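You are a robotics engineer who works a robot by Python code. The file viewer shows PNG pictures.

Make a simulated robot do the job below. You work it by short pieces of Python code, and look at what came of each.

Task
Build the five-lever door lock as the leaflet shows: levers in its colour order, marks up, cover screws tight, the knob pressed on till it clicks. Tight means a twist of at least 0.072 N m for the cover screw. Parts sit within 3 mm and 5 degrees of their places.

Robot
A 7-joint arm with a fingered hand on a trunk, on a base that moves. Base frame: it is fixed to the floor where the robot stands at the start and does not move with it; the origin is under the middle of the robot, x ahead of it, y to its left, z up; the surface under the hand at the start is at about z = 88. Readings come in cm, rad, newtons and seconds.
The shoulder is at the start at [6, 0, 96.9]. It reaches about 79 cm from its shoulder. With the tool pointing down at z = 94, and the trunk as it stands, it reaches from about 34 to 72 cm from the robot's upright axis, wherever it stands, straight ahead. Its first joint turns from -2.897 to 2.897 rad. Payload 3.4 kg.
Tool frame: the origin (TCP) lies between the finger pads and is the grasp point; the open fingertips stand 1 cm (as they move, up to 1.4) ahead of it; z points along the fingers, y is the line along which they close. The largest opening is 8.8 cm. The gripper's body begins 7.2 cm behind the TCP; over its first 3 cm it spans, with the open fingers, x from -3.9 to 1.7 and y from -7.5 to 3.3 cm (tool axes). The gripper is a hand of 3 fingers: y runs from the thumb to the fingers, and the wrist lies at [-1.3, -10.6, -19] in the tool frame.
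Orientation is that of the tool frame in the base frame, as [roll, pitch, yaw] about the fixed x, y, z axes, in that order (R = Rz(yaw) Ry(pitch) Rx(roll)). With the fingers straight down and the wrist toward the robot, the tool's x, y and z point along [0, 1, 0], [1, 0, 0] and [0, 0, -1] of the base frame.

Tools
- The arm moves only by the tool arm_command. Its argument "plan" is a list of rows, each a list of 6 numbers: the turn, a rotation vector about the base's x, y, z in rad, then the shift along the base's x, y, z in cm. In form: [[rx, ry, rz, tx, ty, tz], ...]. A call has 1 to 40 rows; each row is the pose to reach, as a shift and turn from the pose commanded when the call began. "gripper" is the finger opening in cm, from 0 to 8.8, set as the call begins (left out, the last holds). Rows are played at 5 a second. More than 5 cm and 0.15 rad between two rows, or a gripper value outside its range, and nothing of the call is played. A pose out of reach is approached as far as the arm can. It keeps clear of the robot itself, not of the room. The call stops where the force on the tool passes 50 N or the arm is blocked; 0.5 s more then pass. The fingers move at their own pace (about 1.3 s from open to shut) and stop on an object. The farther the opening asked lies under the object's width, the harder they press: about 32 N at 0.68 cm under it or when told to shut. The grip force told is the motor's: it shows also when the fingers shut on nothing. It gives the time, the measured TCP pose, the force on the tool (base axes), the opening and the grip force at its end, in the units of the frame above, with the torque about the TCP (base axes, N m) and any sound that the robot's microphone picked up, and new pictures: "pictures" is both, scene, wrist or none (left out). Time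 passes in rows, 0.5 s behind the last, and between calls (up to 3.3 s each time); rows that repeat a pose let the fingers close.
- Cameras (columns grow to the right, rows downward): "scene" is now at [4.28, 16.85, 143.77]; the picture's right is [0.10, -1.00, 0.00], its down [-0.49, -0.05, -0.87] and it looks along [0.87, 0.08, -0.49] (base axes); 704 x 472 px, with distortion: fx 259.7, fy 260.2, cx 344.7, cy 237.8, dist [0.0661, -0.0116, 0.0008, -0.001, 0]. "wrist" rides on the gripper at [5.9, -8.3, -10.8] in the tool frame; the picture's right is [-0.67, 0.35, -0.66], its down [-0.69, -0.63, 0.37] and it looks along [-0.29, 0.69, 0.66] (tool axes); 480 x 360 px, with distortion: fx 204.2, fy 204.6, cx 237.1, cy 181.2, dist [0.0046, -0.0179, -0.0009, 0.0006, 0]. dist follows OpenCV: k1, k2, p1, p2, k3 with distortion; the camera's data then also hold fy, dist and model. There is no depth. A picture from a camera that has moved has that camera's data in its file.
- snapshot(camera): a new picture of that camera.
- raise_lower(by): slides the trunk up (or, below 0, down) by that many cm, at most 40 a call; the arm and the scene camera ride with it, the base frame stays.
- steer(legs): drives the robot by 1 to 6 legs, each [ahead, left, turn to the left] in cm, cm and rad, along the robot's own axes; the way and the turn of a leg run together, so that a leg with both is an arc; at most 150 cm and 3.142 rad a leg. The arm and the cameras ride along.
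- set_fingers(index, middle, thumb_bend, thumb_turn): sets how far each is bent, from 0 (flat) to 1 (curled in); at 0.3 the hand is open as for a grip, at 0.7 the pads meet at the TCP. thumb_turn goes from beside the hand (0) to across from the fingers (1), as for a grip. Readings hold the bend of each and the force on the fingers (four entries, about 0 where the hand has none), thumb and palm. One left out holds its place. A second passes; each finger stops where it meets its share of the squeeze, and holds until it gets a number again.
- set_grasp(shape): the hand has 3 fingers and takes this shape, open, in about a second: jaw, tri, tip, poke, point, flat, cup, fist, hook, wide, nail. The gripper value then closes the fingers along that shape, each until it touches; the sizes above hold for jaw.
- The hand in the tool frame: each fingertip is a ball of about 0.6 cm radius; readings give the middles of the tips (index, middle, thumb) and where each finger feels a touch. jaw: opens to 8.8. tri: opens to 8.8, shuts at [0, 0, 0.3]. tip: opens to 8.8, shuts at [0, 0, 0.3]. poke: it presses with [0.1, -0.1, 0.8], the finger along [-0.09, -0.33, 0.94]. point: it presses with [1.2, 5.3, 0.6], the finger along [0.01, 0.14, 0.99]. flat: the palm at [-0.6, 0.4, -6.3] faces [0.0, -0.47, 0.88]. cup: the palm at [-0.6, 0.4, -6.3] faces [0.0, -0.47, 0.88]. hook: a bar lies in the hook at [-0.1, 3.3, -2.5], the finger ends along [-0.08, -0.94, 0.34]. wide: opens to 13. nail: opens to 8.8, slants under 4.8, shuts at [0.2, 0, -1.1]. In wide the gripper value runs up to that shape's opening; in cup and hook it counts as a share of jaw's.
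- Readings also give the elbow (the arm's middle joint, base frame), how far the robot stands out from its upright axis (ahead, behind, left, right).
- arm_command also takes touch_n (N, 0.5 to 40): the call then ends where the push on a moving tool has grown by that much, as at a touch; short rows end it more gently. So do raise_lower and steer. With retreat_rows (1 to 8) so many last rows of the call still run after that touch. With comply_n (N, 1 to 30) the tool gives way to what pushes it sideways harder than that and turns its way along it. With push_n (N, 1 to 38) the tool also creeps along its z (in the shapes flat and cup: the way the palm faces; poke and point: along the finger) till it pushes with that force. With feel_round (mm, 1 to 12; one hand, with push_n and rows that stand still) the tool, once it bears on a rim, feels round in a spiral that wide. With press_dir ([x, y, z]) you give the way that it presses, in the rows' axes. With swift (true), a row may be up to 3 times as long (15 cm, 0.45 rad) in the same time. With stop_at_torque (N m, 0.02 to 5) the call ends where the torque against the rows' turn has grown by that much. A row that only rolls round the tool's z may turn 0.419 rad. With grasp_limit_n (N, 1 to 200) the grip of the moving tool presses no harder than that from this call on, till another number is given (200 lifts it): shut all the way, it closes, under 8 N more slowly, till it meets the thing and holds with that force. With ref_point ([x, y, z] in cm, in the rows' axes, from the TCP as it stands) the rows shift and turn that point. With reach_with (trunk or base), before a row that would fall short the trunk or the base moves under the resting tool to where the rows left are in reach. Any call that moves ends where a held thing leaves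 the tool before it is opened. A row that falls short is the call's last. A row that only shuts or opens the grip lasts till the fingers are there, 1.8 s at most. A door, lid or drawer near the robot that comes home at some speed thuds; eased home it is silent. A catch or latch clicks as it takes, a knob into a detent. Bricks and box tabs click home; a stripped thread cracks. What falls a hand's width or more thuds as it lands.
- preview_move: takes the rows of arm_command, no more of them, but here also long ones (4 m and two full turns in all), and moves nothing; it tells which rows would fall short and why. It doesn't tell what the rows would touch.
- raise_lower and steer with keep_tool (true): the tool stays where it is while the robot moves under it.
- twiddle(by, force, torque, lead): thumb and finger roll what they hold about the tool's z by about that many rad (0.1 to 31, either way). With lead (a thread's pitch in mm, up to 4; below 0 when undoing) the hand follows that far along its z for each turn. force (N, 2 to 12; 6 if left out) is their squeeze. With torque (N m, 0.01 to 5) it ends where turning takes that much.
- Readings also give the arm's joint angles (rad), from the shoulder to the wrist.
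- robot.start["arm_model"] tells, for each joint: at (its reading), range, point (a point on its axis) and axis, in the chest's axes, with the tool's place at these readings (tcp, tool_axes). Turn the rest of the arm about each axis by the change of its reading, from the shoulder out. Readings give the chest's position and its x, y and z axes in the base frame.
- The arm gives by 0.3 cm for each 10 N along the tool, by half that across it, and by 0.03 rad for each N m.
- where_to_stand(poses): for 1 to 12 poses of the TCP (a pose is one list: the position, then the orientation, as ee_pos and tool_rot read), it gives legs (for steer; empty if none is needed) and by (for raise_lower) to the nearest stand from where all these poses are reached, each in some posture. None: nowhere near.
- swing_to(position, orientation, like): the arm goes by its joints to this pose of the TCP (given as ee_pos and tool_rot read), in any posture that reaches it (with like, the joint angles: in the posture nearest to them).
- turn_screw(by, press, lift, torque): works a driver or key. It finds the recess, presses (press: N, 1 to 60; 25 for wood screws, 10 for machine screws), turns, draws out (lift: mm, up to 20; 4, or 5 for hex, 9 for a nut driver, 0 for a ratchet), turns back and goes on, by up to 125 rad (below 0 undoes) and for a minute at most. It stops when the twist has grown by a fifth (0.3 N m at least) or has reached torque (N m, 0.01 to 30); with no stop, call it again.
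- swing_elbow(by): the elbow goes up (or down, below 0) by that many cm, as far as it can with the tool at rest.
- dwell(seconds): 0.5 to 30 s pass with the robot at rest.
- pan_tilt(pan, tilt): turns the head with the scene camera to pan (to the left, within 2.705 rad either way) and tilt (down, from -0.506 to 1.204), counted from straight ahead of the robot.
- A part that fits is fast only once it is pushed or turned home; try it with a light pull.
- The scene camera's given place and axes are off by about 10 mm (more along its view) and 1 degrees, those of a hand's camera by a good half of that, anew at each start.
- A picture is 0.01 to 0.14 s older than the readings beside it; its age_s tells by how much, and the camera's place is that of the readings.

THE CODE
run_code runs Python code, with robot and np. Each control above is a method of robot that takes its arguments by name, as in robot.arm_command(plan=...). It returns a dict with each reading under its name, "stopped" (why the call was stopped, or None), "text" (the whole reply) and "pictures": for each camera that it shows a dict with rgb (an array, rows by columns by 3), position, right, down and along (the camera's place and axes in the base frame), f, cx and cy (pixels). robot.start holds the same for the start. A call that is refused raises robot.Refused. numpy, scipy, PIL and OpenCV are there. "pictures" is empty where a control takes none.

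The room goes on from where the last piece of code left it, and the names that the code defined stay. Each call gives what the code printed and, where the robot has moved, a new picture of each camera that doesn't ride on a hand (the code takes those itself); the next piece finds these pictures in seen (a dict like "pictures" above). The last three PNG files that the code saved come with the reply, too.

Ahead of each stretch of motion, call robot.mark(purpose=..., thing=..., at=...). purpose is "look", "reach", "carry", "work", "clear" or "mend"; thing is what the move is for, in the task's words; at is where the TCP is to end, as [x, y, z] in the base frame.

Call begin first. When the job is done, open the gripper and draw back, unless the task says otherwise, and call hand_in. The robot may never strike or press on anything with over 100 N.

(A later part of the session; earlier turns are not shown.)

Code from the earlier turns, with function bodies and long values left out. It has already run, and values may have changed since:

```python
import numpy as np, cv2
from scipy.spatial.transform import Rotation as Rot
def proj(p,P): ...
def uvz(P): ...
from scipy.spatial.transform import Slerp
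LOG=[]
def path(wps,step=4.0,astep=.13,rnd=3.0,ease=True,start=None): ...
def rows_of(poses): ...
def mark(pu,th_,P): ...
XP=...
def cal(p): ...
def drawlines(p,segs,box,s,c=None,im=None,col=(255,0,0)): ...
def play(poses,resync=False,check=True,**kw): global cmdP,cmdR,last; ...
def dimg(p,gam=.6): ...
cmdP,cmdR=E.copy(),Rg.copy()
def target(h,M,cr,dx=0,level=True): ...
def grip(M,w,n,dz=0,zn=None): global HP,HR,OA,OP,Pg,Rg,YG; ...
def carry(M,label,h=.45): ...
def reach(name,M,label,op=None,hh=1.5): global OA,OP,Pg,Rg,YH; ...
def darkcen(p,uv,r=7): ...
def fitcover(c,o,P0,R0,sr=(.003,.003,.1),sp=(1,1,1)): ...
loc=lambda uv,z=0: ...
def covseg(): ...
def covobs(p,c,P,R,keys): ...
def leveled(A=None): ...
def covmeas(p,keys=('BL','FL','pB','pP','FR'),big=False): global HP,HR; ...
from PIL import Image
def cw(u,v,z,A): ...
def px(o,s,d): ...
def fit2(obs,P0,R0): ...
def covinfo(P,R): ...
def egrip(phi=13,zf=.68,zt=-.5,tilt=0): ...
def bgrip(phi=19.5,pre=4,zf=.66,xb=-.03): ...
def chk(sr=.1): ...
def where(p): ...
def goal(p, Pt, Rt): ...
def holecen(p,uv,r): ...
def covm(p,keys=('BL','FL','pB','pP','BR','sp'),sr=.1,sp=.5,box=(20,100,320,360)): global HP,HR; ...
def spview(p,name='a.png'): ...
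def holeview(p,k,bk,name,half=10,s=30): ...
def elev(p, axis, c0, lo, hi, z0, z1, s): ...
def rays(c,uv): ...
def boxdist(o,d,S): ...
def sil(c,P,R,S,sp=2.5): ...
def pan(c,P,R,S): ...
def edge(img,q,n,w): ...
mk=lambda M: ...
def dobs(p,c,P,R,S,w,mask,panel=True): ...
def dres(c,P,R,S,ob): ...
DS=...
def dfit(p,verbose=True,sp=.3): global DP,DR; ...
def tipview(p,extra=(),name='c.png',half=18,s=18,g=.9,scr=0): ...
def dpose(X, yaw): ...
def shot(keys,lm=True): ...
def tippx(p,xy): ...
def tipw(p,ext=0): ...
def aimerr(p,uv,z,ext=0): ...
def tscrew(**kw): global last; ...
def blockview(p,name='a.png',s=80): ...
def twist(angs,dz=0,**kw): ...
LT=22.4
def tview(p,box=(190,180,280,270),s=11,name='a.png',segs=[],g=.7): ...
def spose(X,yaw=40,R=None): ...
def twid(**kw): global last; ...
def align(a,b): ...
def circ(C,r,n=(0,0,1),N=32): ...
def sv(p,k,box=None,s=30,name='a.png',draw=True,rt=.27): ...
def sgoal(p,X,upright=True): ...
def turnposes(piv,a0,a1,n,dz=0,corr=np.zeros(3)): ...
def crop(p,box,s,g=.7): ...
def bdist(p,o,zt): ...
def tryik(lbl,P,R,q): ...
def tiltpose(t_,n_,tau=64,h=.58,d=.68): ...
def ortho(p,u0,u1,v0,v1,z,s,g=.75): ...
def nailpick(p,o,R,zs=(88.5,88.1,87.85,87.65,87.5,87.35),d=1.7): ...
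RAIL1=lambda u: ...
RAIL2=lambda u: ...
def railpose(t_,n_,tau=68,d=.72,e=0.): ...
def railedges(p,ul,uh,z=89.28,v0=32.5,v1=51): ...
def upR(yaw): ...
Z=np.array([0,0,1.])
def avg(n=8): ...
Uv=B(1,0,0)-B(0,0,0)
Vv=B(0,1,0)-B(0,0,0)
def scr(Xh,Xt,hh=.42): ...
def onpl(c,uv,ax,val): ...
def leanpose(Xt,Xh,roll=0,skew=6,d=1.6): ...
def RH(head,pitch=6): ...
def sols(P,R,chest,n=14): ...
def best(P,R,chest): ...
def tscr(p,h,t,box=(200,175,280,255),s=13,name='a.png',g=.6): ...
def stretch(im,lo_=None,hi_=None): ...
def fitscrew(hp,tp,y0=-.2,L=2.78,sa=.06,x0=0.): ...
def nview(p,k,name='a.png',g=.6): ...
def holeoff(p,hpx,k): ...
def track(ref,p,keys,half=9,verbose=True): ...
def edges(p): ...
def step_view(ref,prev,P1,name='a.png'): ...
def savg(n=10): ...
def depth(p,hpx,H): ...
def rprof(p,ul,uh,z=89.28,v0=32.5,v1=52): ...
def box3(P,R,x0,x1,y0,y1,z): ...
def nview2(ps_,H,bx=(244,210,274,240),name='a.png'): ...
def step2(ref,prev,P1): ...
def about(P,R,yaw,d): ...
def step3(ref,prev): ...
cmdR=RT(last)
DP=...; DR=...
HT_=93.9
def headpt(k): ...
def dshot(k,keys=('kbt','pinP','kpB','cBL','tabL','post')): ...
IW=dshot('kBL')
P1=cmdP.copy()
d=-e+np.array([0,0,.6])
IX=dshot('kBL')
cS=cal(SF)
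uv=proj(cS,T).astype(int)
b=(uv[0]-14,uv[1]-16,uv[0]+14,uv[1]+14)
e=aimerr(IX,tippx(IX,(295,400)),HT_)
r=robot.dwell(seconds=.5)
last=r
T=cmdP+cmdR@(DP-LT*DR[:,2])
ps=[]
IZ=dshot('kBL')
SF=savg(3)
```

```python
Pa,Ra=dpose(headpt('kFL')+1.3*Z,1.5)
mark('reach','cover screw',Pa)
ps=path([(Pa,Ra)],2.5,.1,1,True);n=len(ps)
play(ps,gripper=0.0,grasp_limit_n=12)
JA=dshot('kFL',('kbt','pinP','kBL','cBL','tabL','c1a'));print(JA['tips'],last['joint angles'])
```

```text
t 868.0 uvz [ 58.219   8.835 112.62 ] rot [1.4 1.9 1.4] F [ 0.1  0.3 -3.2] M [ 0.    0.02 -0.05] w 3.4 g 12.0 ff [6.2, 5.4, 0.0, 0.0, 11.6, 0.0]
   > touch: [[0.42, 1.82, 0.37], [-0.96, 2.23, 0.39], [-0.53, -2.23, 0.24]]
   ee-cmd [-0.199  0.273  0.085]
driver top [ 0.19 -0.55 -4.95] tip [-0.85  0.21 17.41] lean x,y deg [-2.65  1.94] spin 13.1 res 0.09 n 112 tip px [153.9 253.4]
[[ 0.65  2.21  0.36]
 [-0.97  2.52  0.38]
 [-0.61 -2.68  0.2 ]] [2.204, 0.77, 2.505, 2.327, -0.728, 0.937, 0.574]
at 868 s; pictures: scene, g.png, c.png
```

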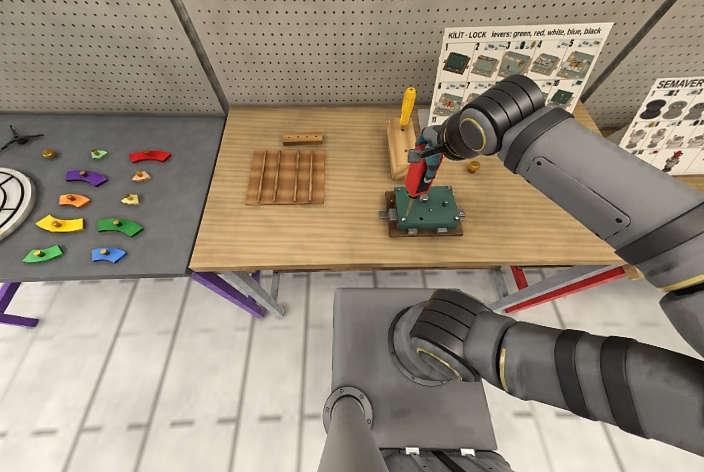

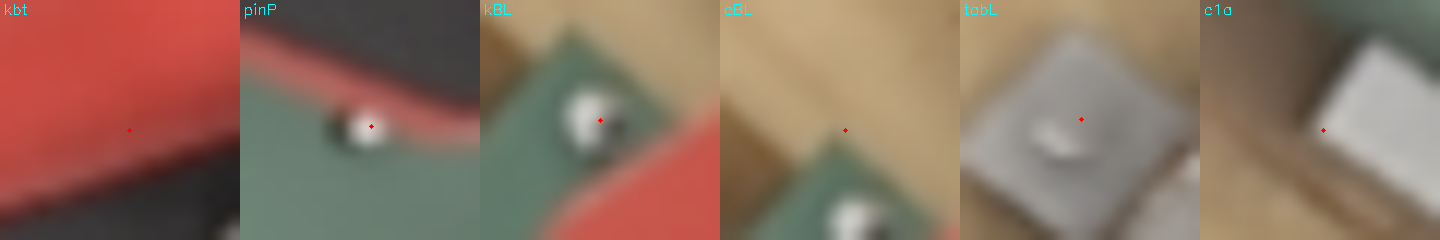

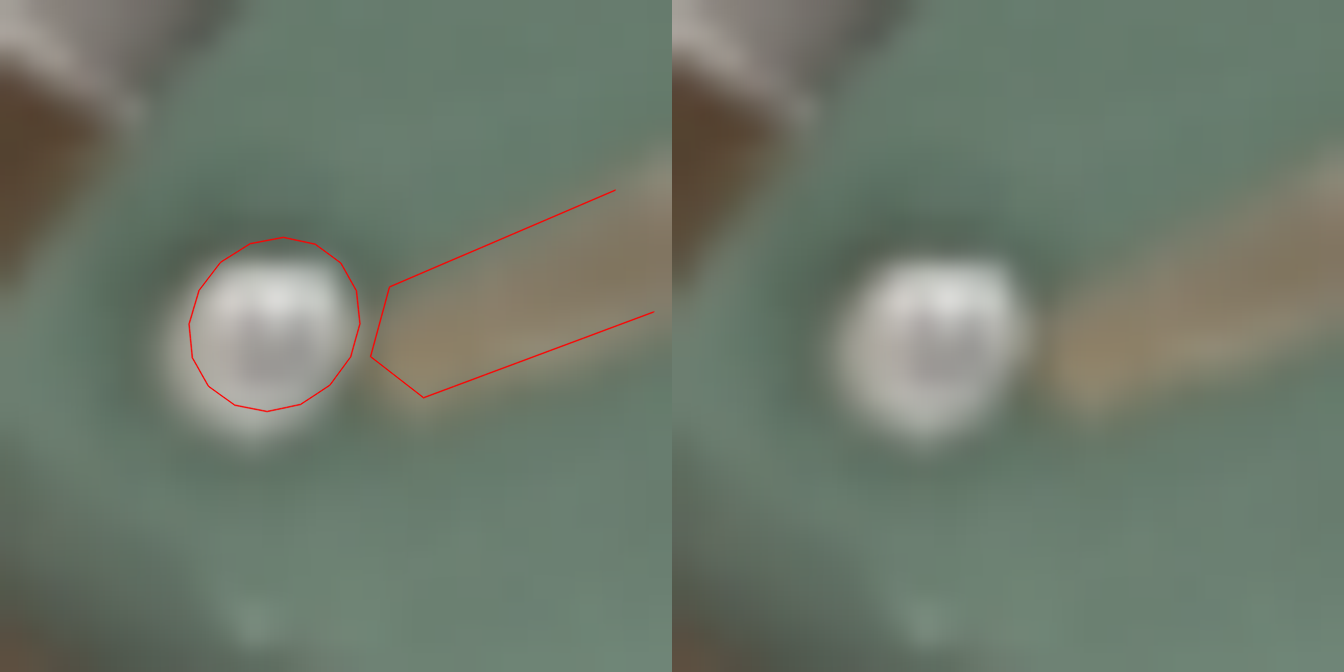

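```python
def daim(p,xy,h=.6,yaw=1.5,**kw):
    e=aimerr(p,tippx(p,xy),HT_)
    T=cmdP+cmdR@(DP-LT*DR[:,2])-e+h*Z
    Pn,Rn=dpose(T,yaw);P0,R0=cmdP.copy(),cmdR.copy();sl=Slerp([0,1],Rot.from_matrix([R0,Rn]))
    play([(P0+(Pn-P0)*f,sl(f).as_matrix()) for f in (.35,.75,1)],touch_n=4,**kw)
print(last['elbow'],uvz(last['elbow']))
daim(JA,(260,342),h=.7,gripper=0.0,grasp_limit_n=24)
JB=dshot('kFL',('kbt','pinP','kBL','cBL','tabL','c1a'));print(JB['tips'],last['joint angles'])
```

```text
[20.9, -3.09, 131.55] [ 20.046  -6.672 131.55 ]
tip [57.856  8.245 95.158] target [57.905  8.533 93.9  ] tip-target [-0.049 -0.287  1.258] driver lean uv deg [-0.3 -1.3]
t 869.0 uvz [ 58.234   8.517 112.23 ] rot [2.4 2.  1.5] F [-0.4 -1.  -4.2] M [0.02 0.04 0.03] w 3.07 g 24.2 ff [14.0, 9.1, 0.0, 0.0, 23.0, 0.1]
   > touch: [[0.43, 1.78, 0.3], [-1.04, 2.18, 0.35], [-0.78, -2.22, 0.23]]
   ee-cmd [-0.153  0.073  0.245]
driver top [ 0.19 -0.57 -4.98] tip [-1.44  0.16 17.35] lean x,y deg [-4.18  1.86] spin 15.6 res 0.11 n 106 tip px [157.5 256.3]
[[ 0.57  2.15  0.22]
 [-0.97  2.52  0.38]
 [-0.87 -2.62  0.16]] [2.201, 0.777, 2.477, 2.335, -0.726, 0.915, 0.567]
at 869 s; pictures: scene, g.png, c.png
```

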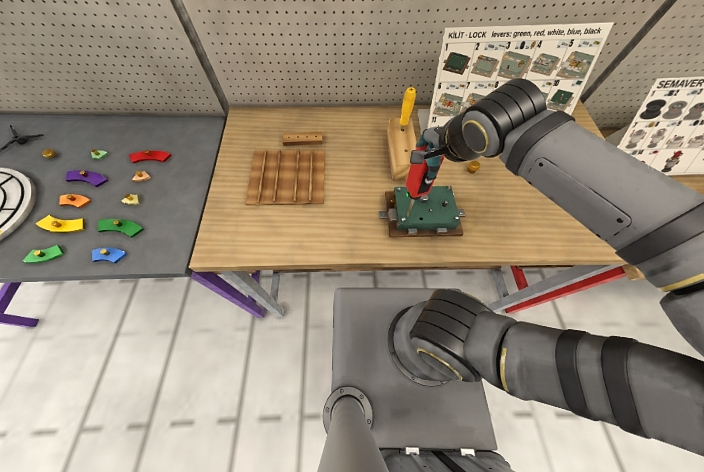

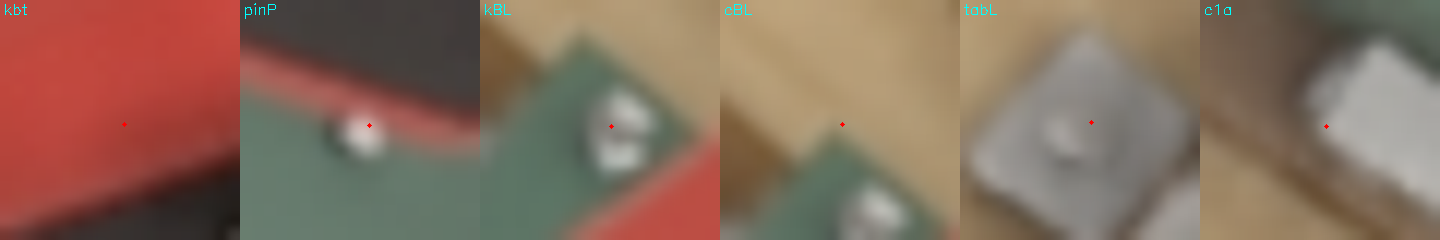

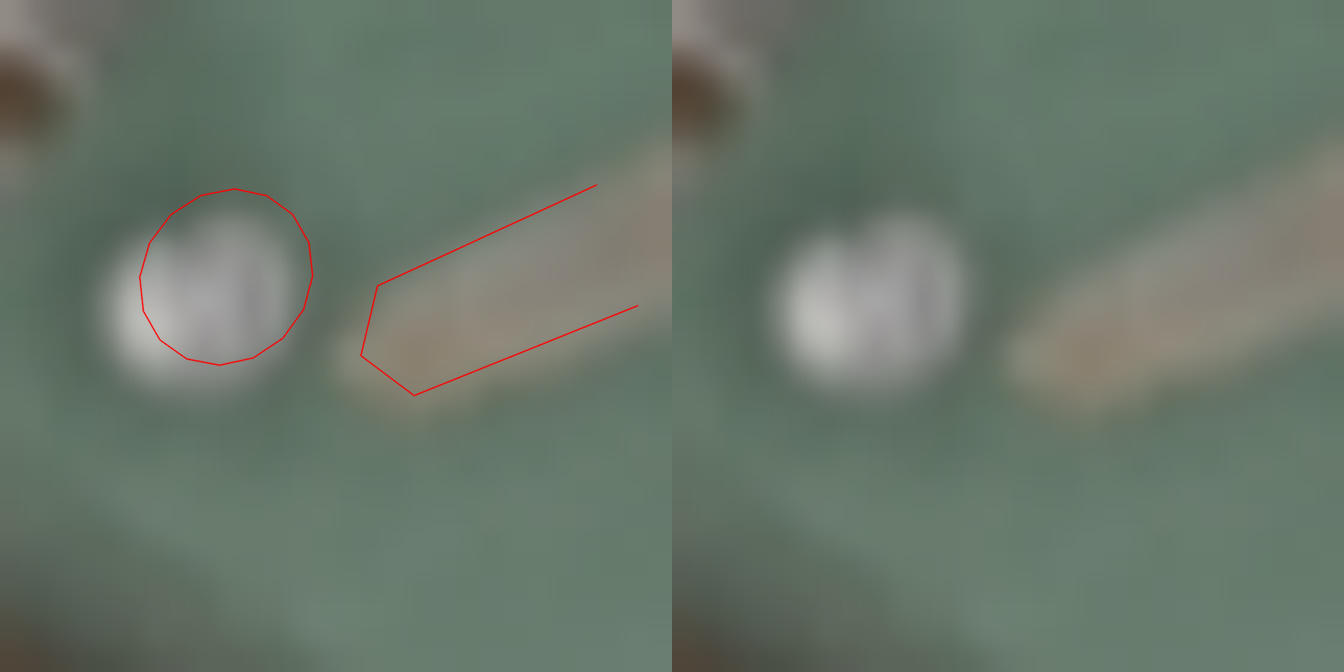

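```python
from PIL import Image
s=savg(4); Image.fromarray(s['rgb']).resize((1408,944),Image.BICUBIC).save('a.png')
w=avg(6); Image.fromarray(dimg(w)['rgb']).resize((1440,1080),Image.BICUBIC).save('b.png')
```

```text
at 869 s; pictures: a.png, b.png
```

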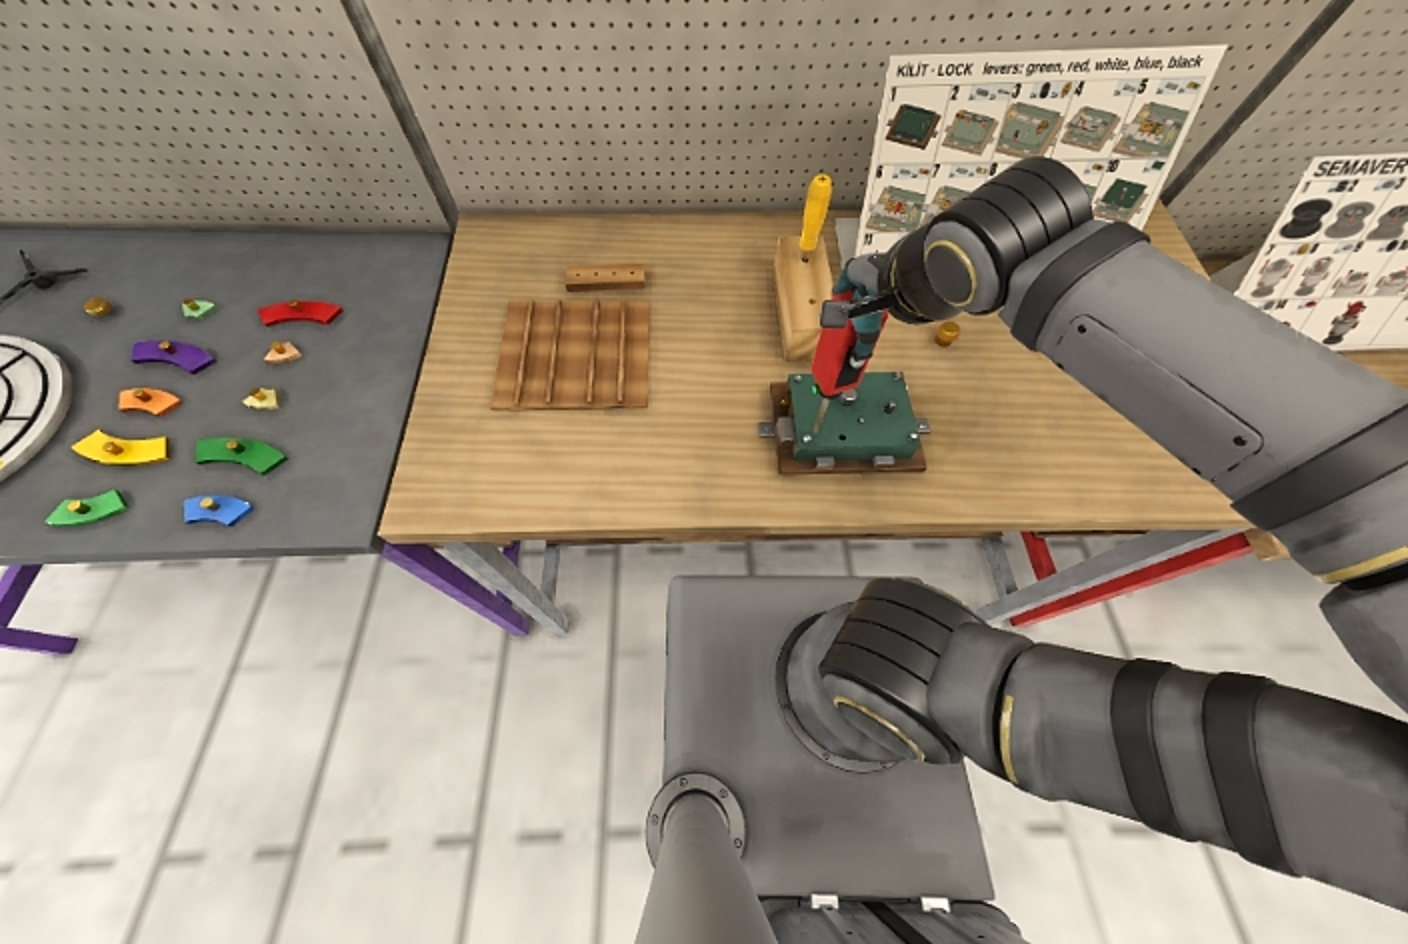

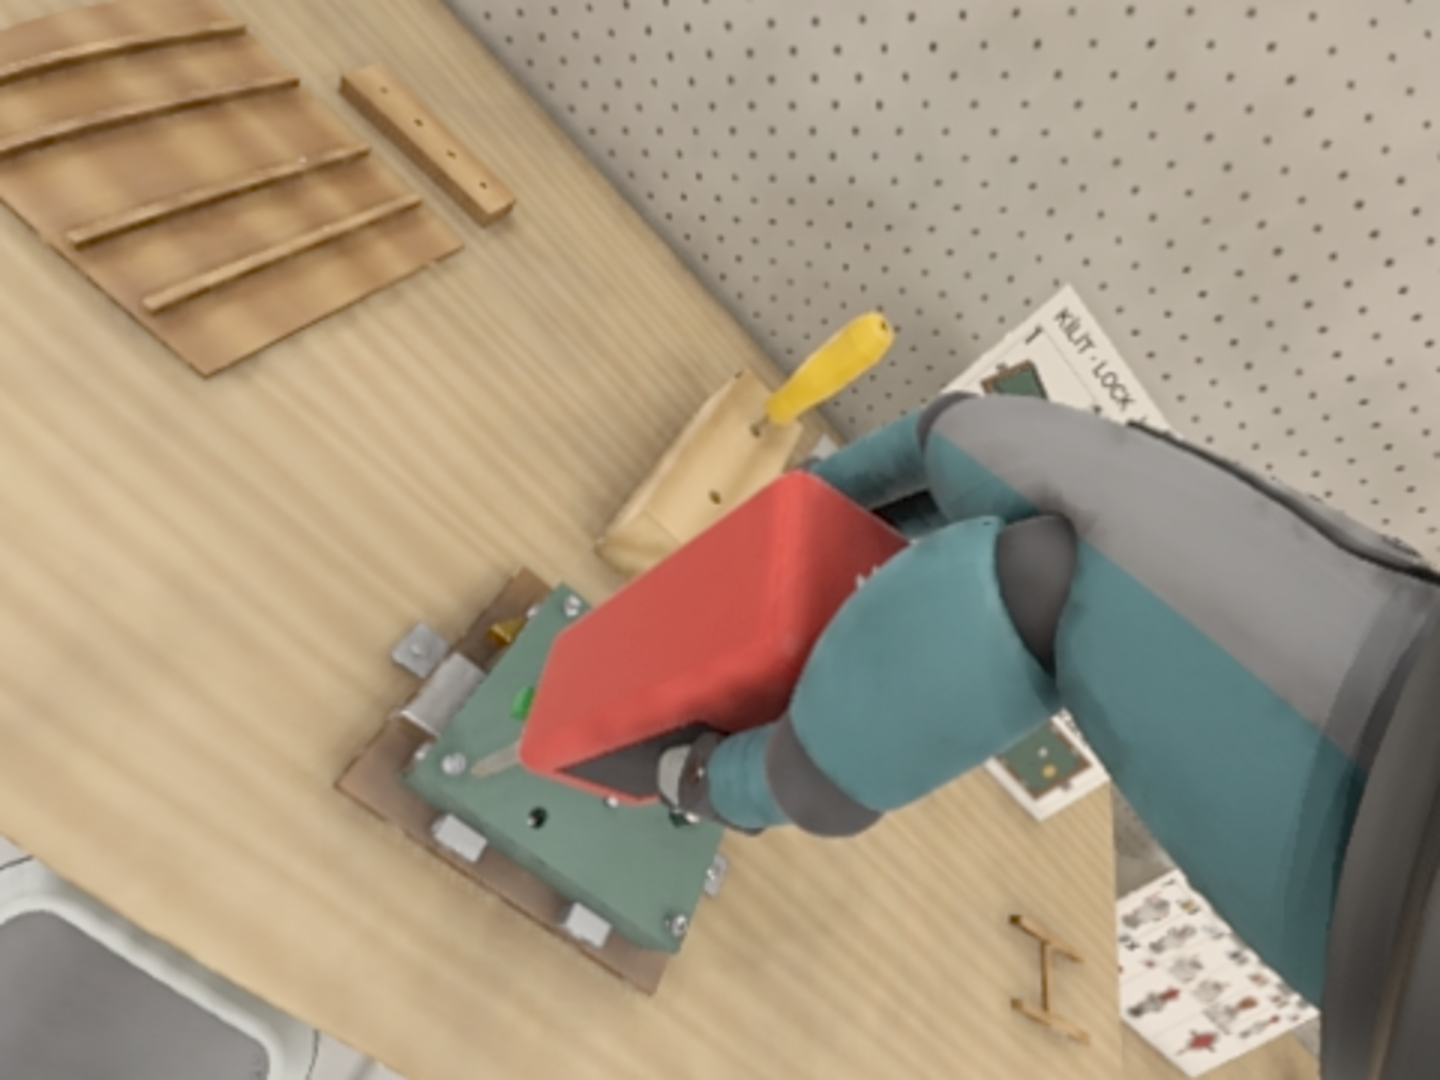

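```python
print(DS)
w['fix']=((w['ee']+cmdP)/2,cmdR);dfit(w)
for nm,t in zip(['index','middle','thumb'],last['touch']):
    print(nm,np.round(DR.T@(np.array(t)-DP),2))
print(np.round(DR,3))
# history of the grip
for P,R,r in LOG[-22:]:
    print(round(r['time_s'],1),uvz(np.array(r['ee_pos'])),r['width'],r['grip_force'],r.get('fingertips'),r.get('finger forces'),r['wrist_torque'])
```

```text
{'hx': np.float64(2.095198421513351), 'hy': np.float64(2.088509437098087), 'L': np.float64(10.82403931136225), 'r': np.float64(0.6510011379865009), 'px': np.float64(2.089088422483381), 'pw': np.float64(1.2905440016198804), 'p0': np.float64(3.0269813707402875), 'p1': np.float64(9.429464225587116)}
driver top [ 0.16 -0.49 -4.94] tip [-1.44  0.09 17.4 ] lean x,y deg [-4.1   1.48] spin 15.7 res 0.08 n 107 tip px [157.  256.8]
index [ 2.23  0.04 -5.26]
middle [ 2.22 -1.48 -5.43]
thumb [-1.95 -0.05 -5.18]
[[ 0.271  0.96   0.071]
 [ 0.963 -0.27  -0.026]
 [-0.006  0.076 -0.997]]
772.4 [69.543 34.417 90.92 ] 1.55 0.1 [[0.27, 1.29, -1.09], [-0.8, -0.26, -3.9], [0.18, -1.43, -1.14]] [0.0, 0.1, 0.1, 0.1, 0.0, 0.0] [0.02, 0.02, 0.02]
774.4 [69.348 34.289 88.74 ] 1.55 0.1 [[0.27, 1.29, -1.09], [-0.8, -0.26, -3.9], [0.18, -1.43, -1.14]] [0.1, 0.0, 0.1, 0.0, 0.1, 0.0] [0.04, 0.02, 0.0]
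775.0 [69.354 34.379 88.82 ] 1.55 0.1 [[0.27, 1.29, -1.09], [-0.8, -0.26, -3.9], [0.18, -1.43, -1.14]] [0.0, 0.0, 0.1, 0.0, 0.1, 0.1] [0.02, 0.03, -0.01]
776.9 [69.315 34.508 88.67 ] 0.09 4.8 [[0.4, 0.51, -1.02], [-0.77, -0.28, -4.5], [0.14, -0.89, -1.09]] [4.9, 0.0, 0.1, 0.1, 3.7, 0.0] [-0.01, -0.02, 0.02]
778.2 [69.283 34.381 90.96 ] 0.0 2.6 [[0.35, 0.32, -1.02], [-0.84, -0.27, -4.56], [0.25, -0.82, -1.2]] [1.9, 0.0, 0.0, 0.0, 1.9, 0.0] [-0.04, 0.0, 0.0]
785.6 [58.896  8.299 95.57 ] 0.0 4.7 [[0.41, 0.23, -1.11], [-0.9, -0.33, -4.75], [0.25, -0.82, -1.2]] [3.1, 0.1, 0.0, 0.1, 2.9, 0.0] [0.01, -0.05, -0.02]
786.7 [59.236  8.615 94.75 ] 0.0 3.9 [[0.41, 0.23, -1.11], [-0.9, -0.33, -4.75], [0.25, -0.82, -1.2]] [3.1, 0.0, 0.1, 0.0, 2.8, 0.1] [0.0, 0.04, 0.0]
788.4 [59.155  8.446 94.48 ] 0.0 4.7 [[0.27, 0.3, -1.0], [-0.9, -0.33, -4.75], [0.25, -0.82, -1.2]] [3.4, 1.1, 0.0, 0.0, 3.5, 0.0] [-0.03, 0.05, -0.01]
789.5 [59.151  8.305 94.34 ] 0.0 4.9 [[0.27, 0.3, -1.0], [-0.9, -0.33, -4.75], [0.25, -0.82, -1.2]] [3.7, 0.1, 0.1, 0.1, 3.3, 0.0] [0.05, 0.03, -0.03]
790.6 [59.251  8.297 94.27 ] 0.0 4.4 [[0.27, 0.3, -1.0], [-0.9, -0.33, -4.75], [0.25, -0.82, -1.2]] [3.8, 0.1, 0.0, 0.0, 3.5, 0.1] [-0.02, 0.04, 0.03]
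792.0 [58.615  8.206 93.89 ] 0.0 4.4 [[0.27, 0.3, -1.0], [-0.9, -0.33, -4.75], [0.14, -0.79, -1.16]] [4.2, 0.1, 0.0, 0.0, 3.5, 0.0] [-0.01, 0.02, 0.0]
792.9 [58.7    8.283 93.7  ] 0.0 4.4 [[0.27, 0.3, -1.0], [-0.9, -0.33, -4.75], [0.14, -0.79, -1.16]] [3.4, 0.1, 0.0, 0.0, 3.6, 0.0] [-0.02, -0.01, 0.02]
795.5 [56.795  8.476 94.76 ] 1.71 0.1 [[0.19, 1.4, -0.97], [-0.82, -0.25, -4.03], [0.19, -1.52, -1.19]] [0.1, 0.0, 0.0, 0.0, 0.1, 0.0] [-0.02, 0.01, 0.03]
800.4 [ 69.795   5.443 113.51 ] 1.71 0.1 [[0.19, 1.4, -0.97], [-0.82, -0.25, -4.03], [0.19, -1.52, -1.19]] [0.1, 0.0, 0.0, 0.0, 0.0, 0.0] [0.01, -0.02, 0.03]
806.4 [ 81.143   5.473 106.32 ] 6.12 0.1 [[0.49, 3.65, 0.35], [-0.96, 3.78, 0.27], [-0.06, -3.8, 0.14]] [0.0, 0.0, 0.0, 0.0, 0.0, 0.0] [0.03, 0.03, 0.02]
808.4 [ 81.149   5.451 106.32 ] 3.27 22.4 [[0.47, 2.34, 0.29], [-1.0, 2.26, 0.31], [-0.01, -2.65, 0.24]] [13.8, 7.7, 0.0, 0.0, 21.5, 0.1] [0.0, -0.01, 0.0]
810.4 [ 81.068   5.567 113.98 ] 3.26 23.3 [[0.47, 2.34, 0.29], [-1.0, 2.26, 0.31], [-0.01, -2.65, 0.24]] [13.8, 7.7, 0.0, 0.0, 21.5, 0.0] [0.0, -0.01, 0.0]
812.6 [ 68.422   8.823 112.61 ] 3.25 22.9 [[0.58, 2.26, 0.28], [-0.86, 2.31, 0.27], [0.01, -2.65, 0.32]] [14.0, 7.4, 0.0, 0.0, 21.0, 0.1] [0.01, -0.02, -0.01]
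813.4 [ 68.208   8.475 112.33 ] 3.25 22.7 [[0.58, 2.26, 0.28], [-0.86, 2.31, 0.27], [0.01, -2.65, 0.32]] [13.9, 7.3, 0.0, 0.0, 21.1, 0.0] [-0.01, 0.0, 0.01]
866.4 [ 68.314   8.964 112.82 ] 3.11 23.0 [[0.58, 2.14, 0.26], [-0.97, 2.52, 0.38], [-0.66, -2.55, 0.25]] [12.6, 8.8, 0.0, 0.1, 21.4, 0.0] [-0.03, 0.01, 0.01]
868.0 [ 58.219   8.835 112.62 ] 3.4 12.0 [[0.65, 2.21, 0.36], [-0.97, 2.52, 0.38], [-0.61, -2.68, 0.2]] [6.2, 5.4, 0.0, 0.0, 11.6, 0.0] [0.0, 0.02, -0.05]
869.0 [ 58.234   8.517 112.23 ] 3.07 24.2 [[0.57, 2.15, 0.22], [-0.97, 2.52, 0.38], [-0.87, -2.62, 0.16]] [14.0, 9.1, 0.0, 0.0, 23.0, 0.1] [0.01, 0.04, 0.03]
at 869 s; pictures: none, as the robot has not moved
```

```python
H=np.array(XP['stH'])
Pn,Rn=dpose(H+.8*Z,-6)
T0=cmdP+cmdR@(DP-LT*DR[:,2]);print('tip now',uvz(T0),'goal',uvz(Pn))
P1,R1=dpose(T0+1.7*Z+1.5*Uv,1)
P2,R2=dpose(H+1.6*Z-2*Uv,-6)
wps=[(P1,R1),(P2,R2),(Pn,Rn)]
ps=path(wps,step=3.5,rnd=1.5)
print([uvz(P+R@(DP-LT*DR[:,2])).round(1).tolist() for P,R in ps])
pv=robot.preview_move(plan=rows_of(ps));print(pv['text'])
```

```text
tip now [57.898  7.801 94.549] goal [ 81.206   5.78  113.28 ]
[[59.1, 7.8, 95.8], [62.2, 7.5, 96.3], [65.4, 7.1, 96.4], [68.6, 6.8, 96.4], [71.8, 6.4, 96.5], [75.0, 6.1, 96.6], [78.2, 5.7, 96.6], [80.1, 5.6, 96.1], [80.8, 5.6, 95.8]]
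every row is in reach
fingertips at the last pose, as now bent (base frame): [[81.0, 20.5, 113.1], [81.5, 19.2, 112.9], [76.4, 18.8, 113.3]]
at 869 s; pictures: scene
```

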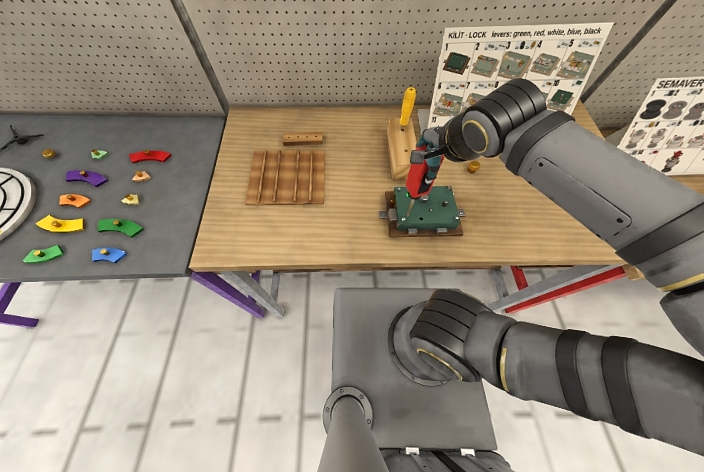

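```python
mark('mend','electric driver: back into its stand to grip it anew',Pn-7.4*Z)
play(ps,touch_n=None) if False else play(ps)
KA=avg(4);KA['fix']=((KA['ee']+cmdP)/2,cmdR);dfit(KA)
tipview(KA,extra=[(H,.5)],half=14,s=24,g=.7)
Image.fromarray(dimg(KA)['rgb']).resize((1440,1080),Image.BICUBIC).save('b.png')
print(last['joint angles'])
```

```text
t 871.9 uvz [ 81.184   5.933 113.62 ] rot [ 4.1  1.1 -5.7] F [-0.4 -0.3 -3. ] M [ 0.02 -0.01  0.02] w 2.98 g 24.6 ff [14.2, 9.2, 0.0, 0.0, 23.2, 0.0]
   > touch: [[0.42, 1.77, 0.39], [-1.03, 2.11, 0.35], [-0.66, -2.26, 0.19]]
   ee-cmd [-0.022  0.152  0.34 ]
driver top [ 0.31 -0.54 -4.9 ] tip [-1.61  0.12 17.41] lean x,y deg [-4.9   1.68] spin 12.9 res 0.08 n 109 tip px [158.2 257.4]
[0.866, 0.562, 1.14, 1.41, -0.696, 0.883, 0.447]
at 872 s; pictures: scene, c.png, b.png
```

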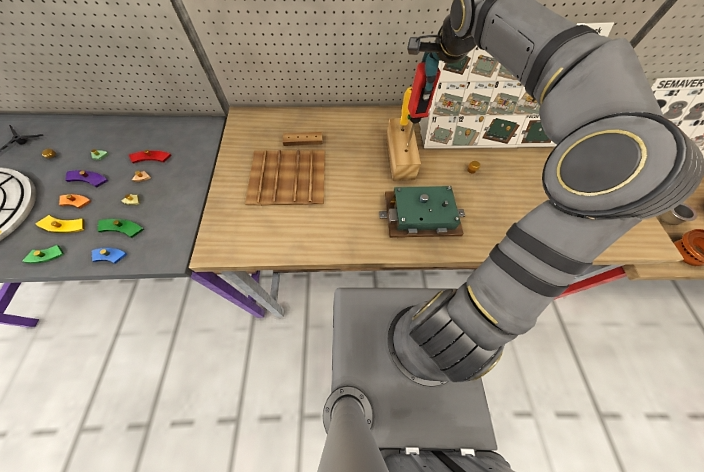

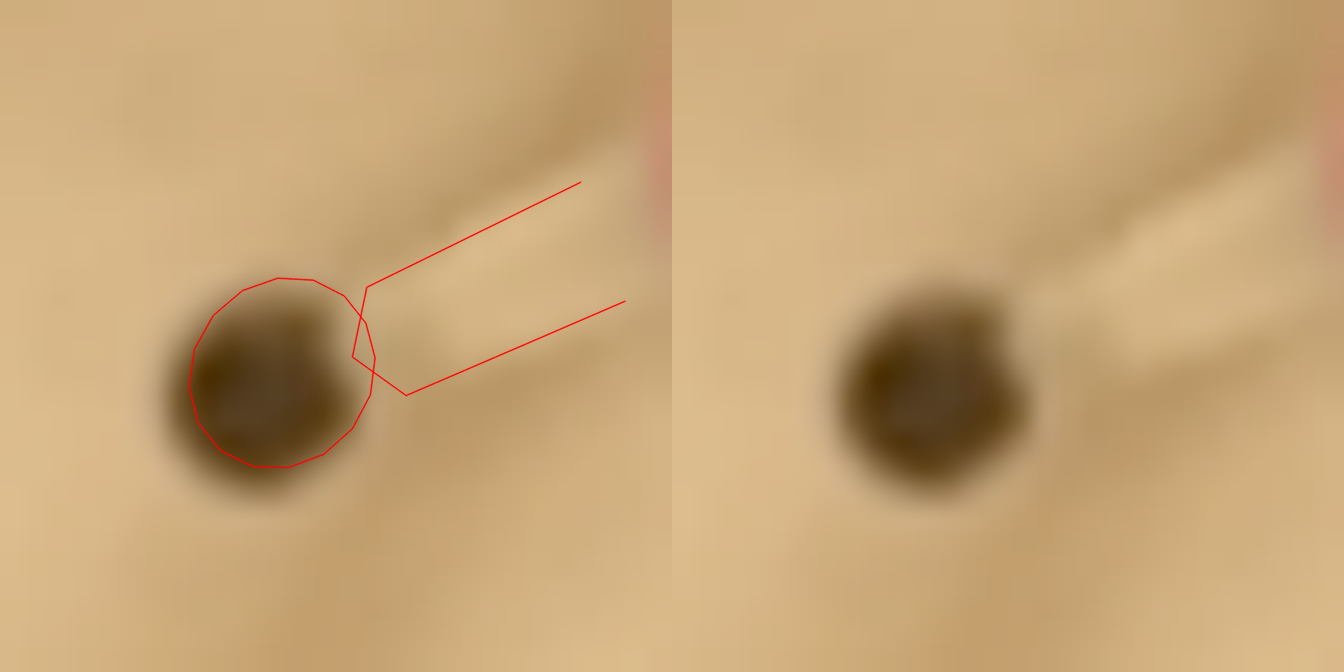

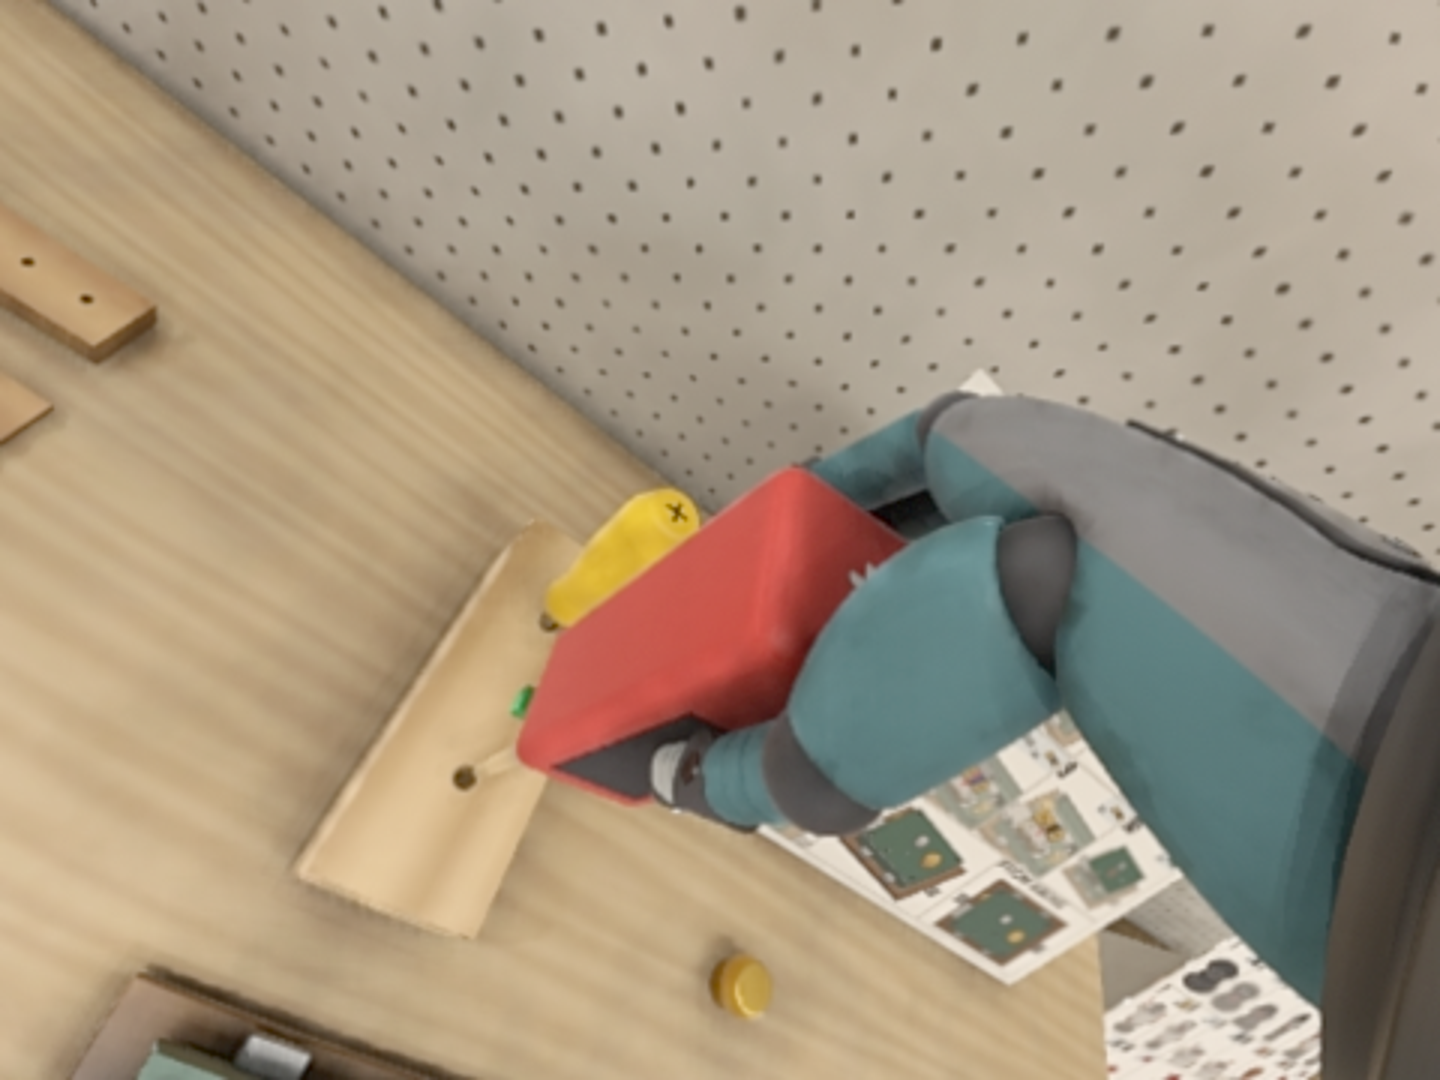

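```python
e=aimerr(KA,tippx(KA,(267,394)),H[2])
```

```text
tip [80.826  5.533 95.972] target [80.687  5.644 95.03 ] tip-target [ 0.139 -0.111  0.942] driver lean uv deg [ 0.1 -0.8]
at 872 s; pictures: none, as the robot has not moved
```

```python
T=cmdP+cmdR@(DP-LT*DR[:,2])-.11*Uv+.11*Vv
ps=[dpose(T-d*Z,-6) for d in (.3,.8,1.4,2.2,3.2,4.2,5.2,6.2,6.9,7.3,7.6,7.8)]
r=play(ps,touch_n=5)
KB=avg(4);KB['fix']=(KB['ee'],KB['R']);dfit(KB)
print('top w',uvz(KB['fix'][0]+KB['fix'][1]@DP),'tip w',uvz(tipw(KB)))
Image.fromarray(dimg(KB)['rgb']).resize((1440,1080),Image.BICUBIC).save('b.png')
```

```text
t 875.6 uvz [ 80.979   5.806 105.78 ] rot [ 5.2  1.  -6.1] F [ 0.7 -0.2 -1.2] M [-0.04 -0.02 -0.01] w 3.01 g 23.7 ff [15.1, 9.6, 0.0, 0.0, 24.3, 0.1]
   > touch: [[0.51, 1.77, 0.3], [-1.11, 2.21, 0.4], [-0.66, -2.17, 0.19]]
   ee-cmd [-0.151  0.168  0.298]
driver top [ 0.32 -0.65 -4.98] tip [-1.63  0.31 17.32] lean x,y deg [-4.97  2.44] spin 12.1 res 0.11 n 110 tip px [159.4 256.1]
top w [ 80.432   5.739 110.78 ] tip w [80.885  5.737 88.385]
at 876 s; pictures: scene, b.png
```

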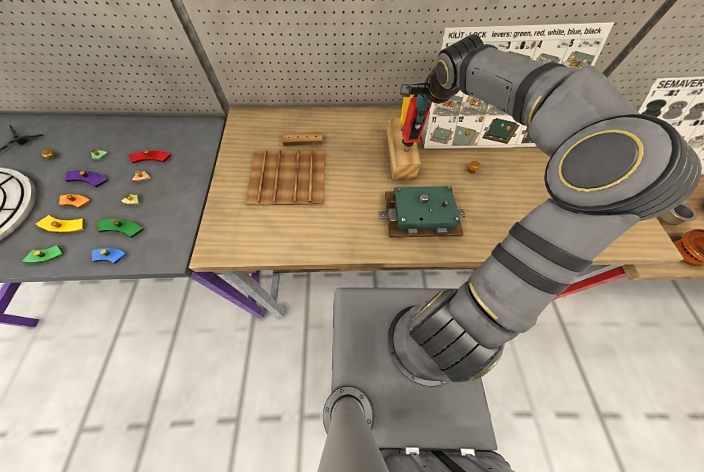

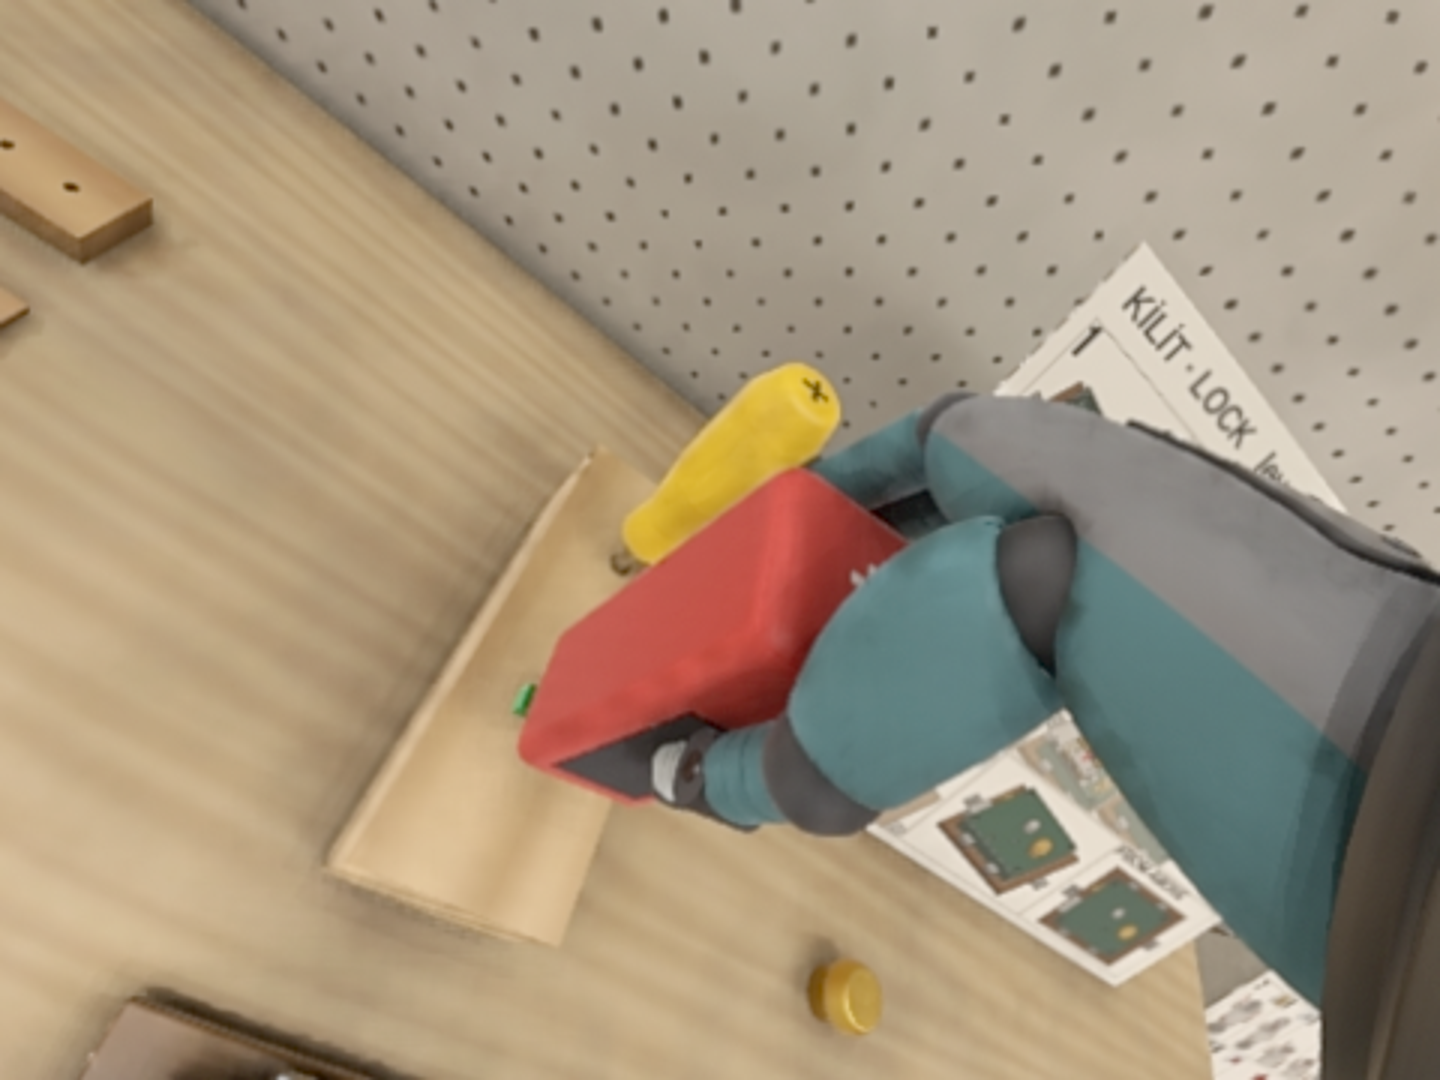

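```python
Pf,Rf=KB['fix'];Dtop=Pf+Rf@DP-.1*Z;Dax=Rf@DR
Rg=np.c_[Dax[:,1],Dax[:,0],-Dax[:,2]];Pg=Dtop-Rg@np.array([-.2,-.1,-4.3])
print(uvz(Pg),np.degrees(uvz(Rot.from_matrix(Rg@cmdR.T).as_rotvec())))
mark('mend','electric driver: grip it anew, square to its faces',Pg)
ps=[(cmdP.copy(),cmdR.copy())]*2+path([(Pg,Rg)],step=1.0,astep=.06)
r=play(ps,gripper=6.0)
DS2=(Dtop.copy(),Dax.copy())
KC=avg(4);KC['fix']=((KC['ee']+cmdP)/2,cmdR);Pf,Rf=KC['fix'];DP,DR=Rf.T@(Dtop-Pf),Rf.T@Dax
dfit(KC,sp=1.);dfit(KC)
print('top w',uvz(Pf+Rf@DP),'tip w',uvz(tipw(KC)))
Image.fromarray(dimg(KC)['rgb']).resize((1440,1080),Image.BICUBIC).save('b.png')
```

```text
[ 80.598   5.947 106.382] [-5.045 -2.83  11.735]
t 878.6 uvz [ 80.426   6.015 106.57 ] rot [-0.1 -1.4  5.7] F [-0.3 -0.8  0.5] M [-0.01 -0.01 -0.01] w 6.29 g 0.0 ff [0.1, 0.1, 0.1, 0.0, 0.0, 0.1]
   ee-cmd [-0.172  0.068  0.188]
driver top [-0.85  0.64 -4.09] tip [-0.36 -0.18 18.29] lean x,y deg [ 1.26 -2.08] spin 2.3 res 0.07 n 95 tip px [146.6 254.7]
driver top [-0.85  0.63 -4.09] tip [-0.37 -0.18 18.29] lean x,y deg [ 1.24 -2.08] spin 2.3 res 0.08 n 95 tip px [146.6 254.7]
top w [ 81.146   5.201 110.582] tip w [80.741  5.598 88.189]
at 879 s; pictures: scene, b.png
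```

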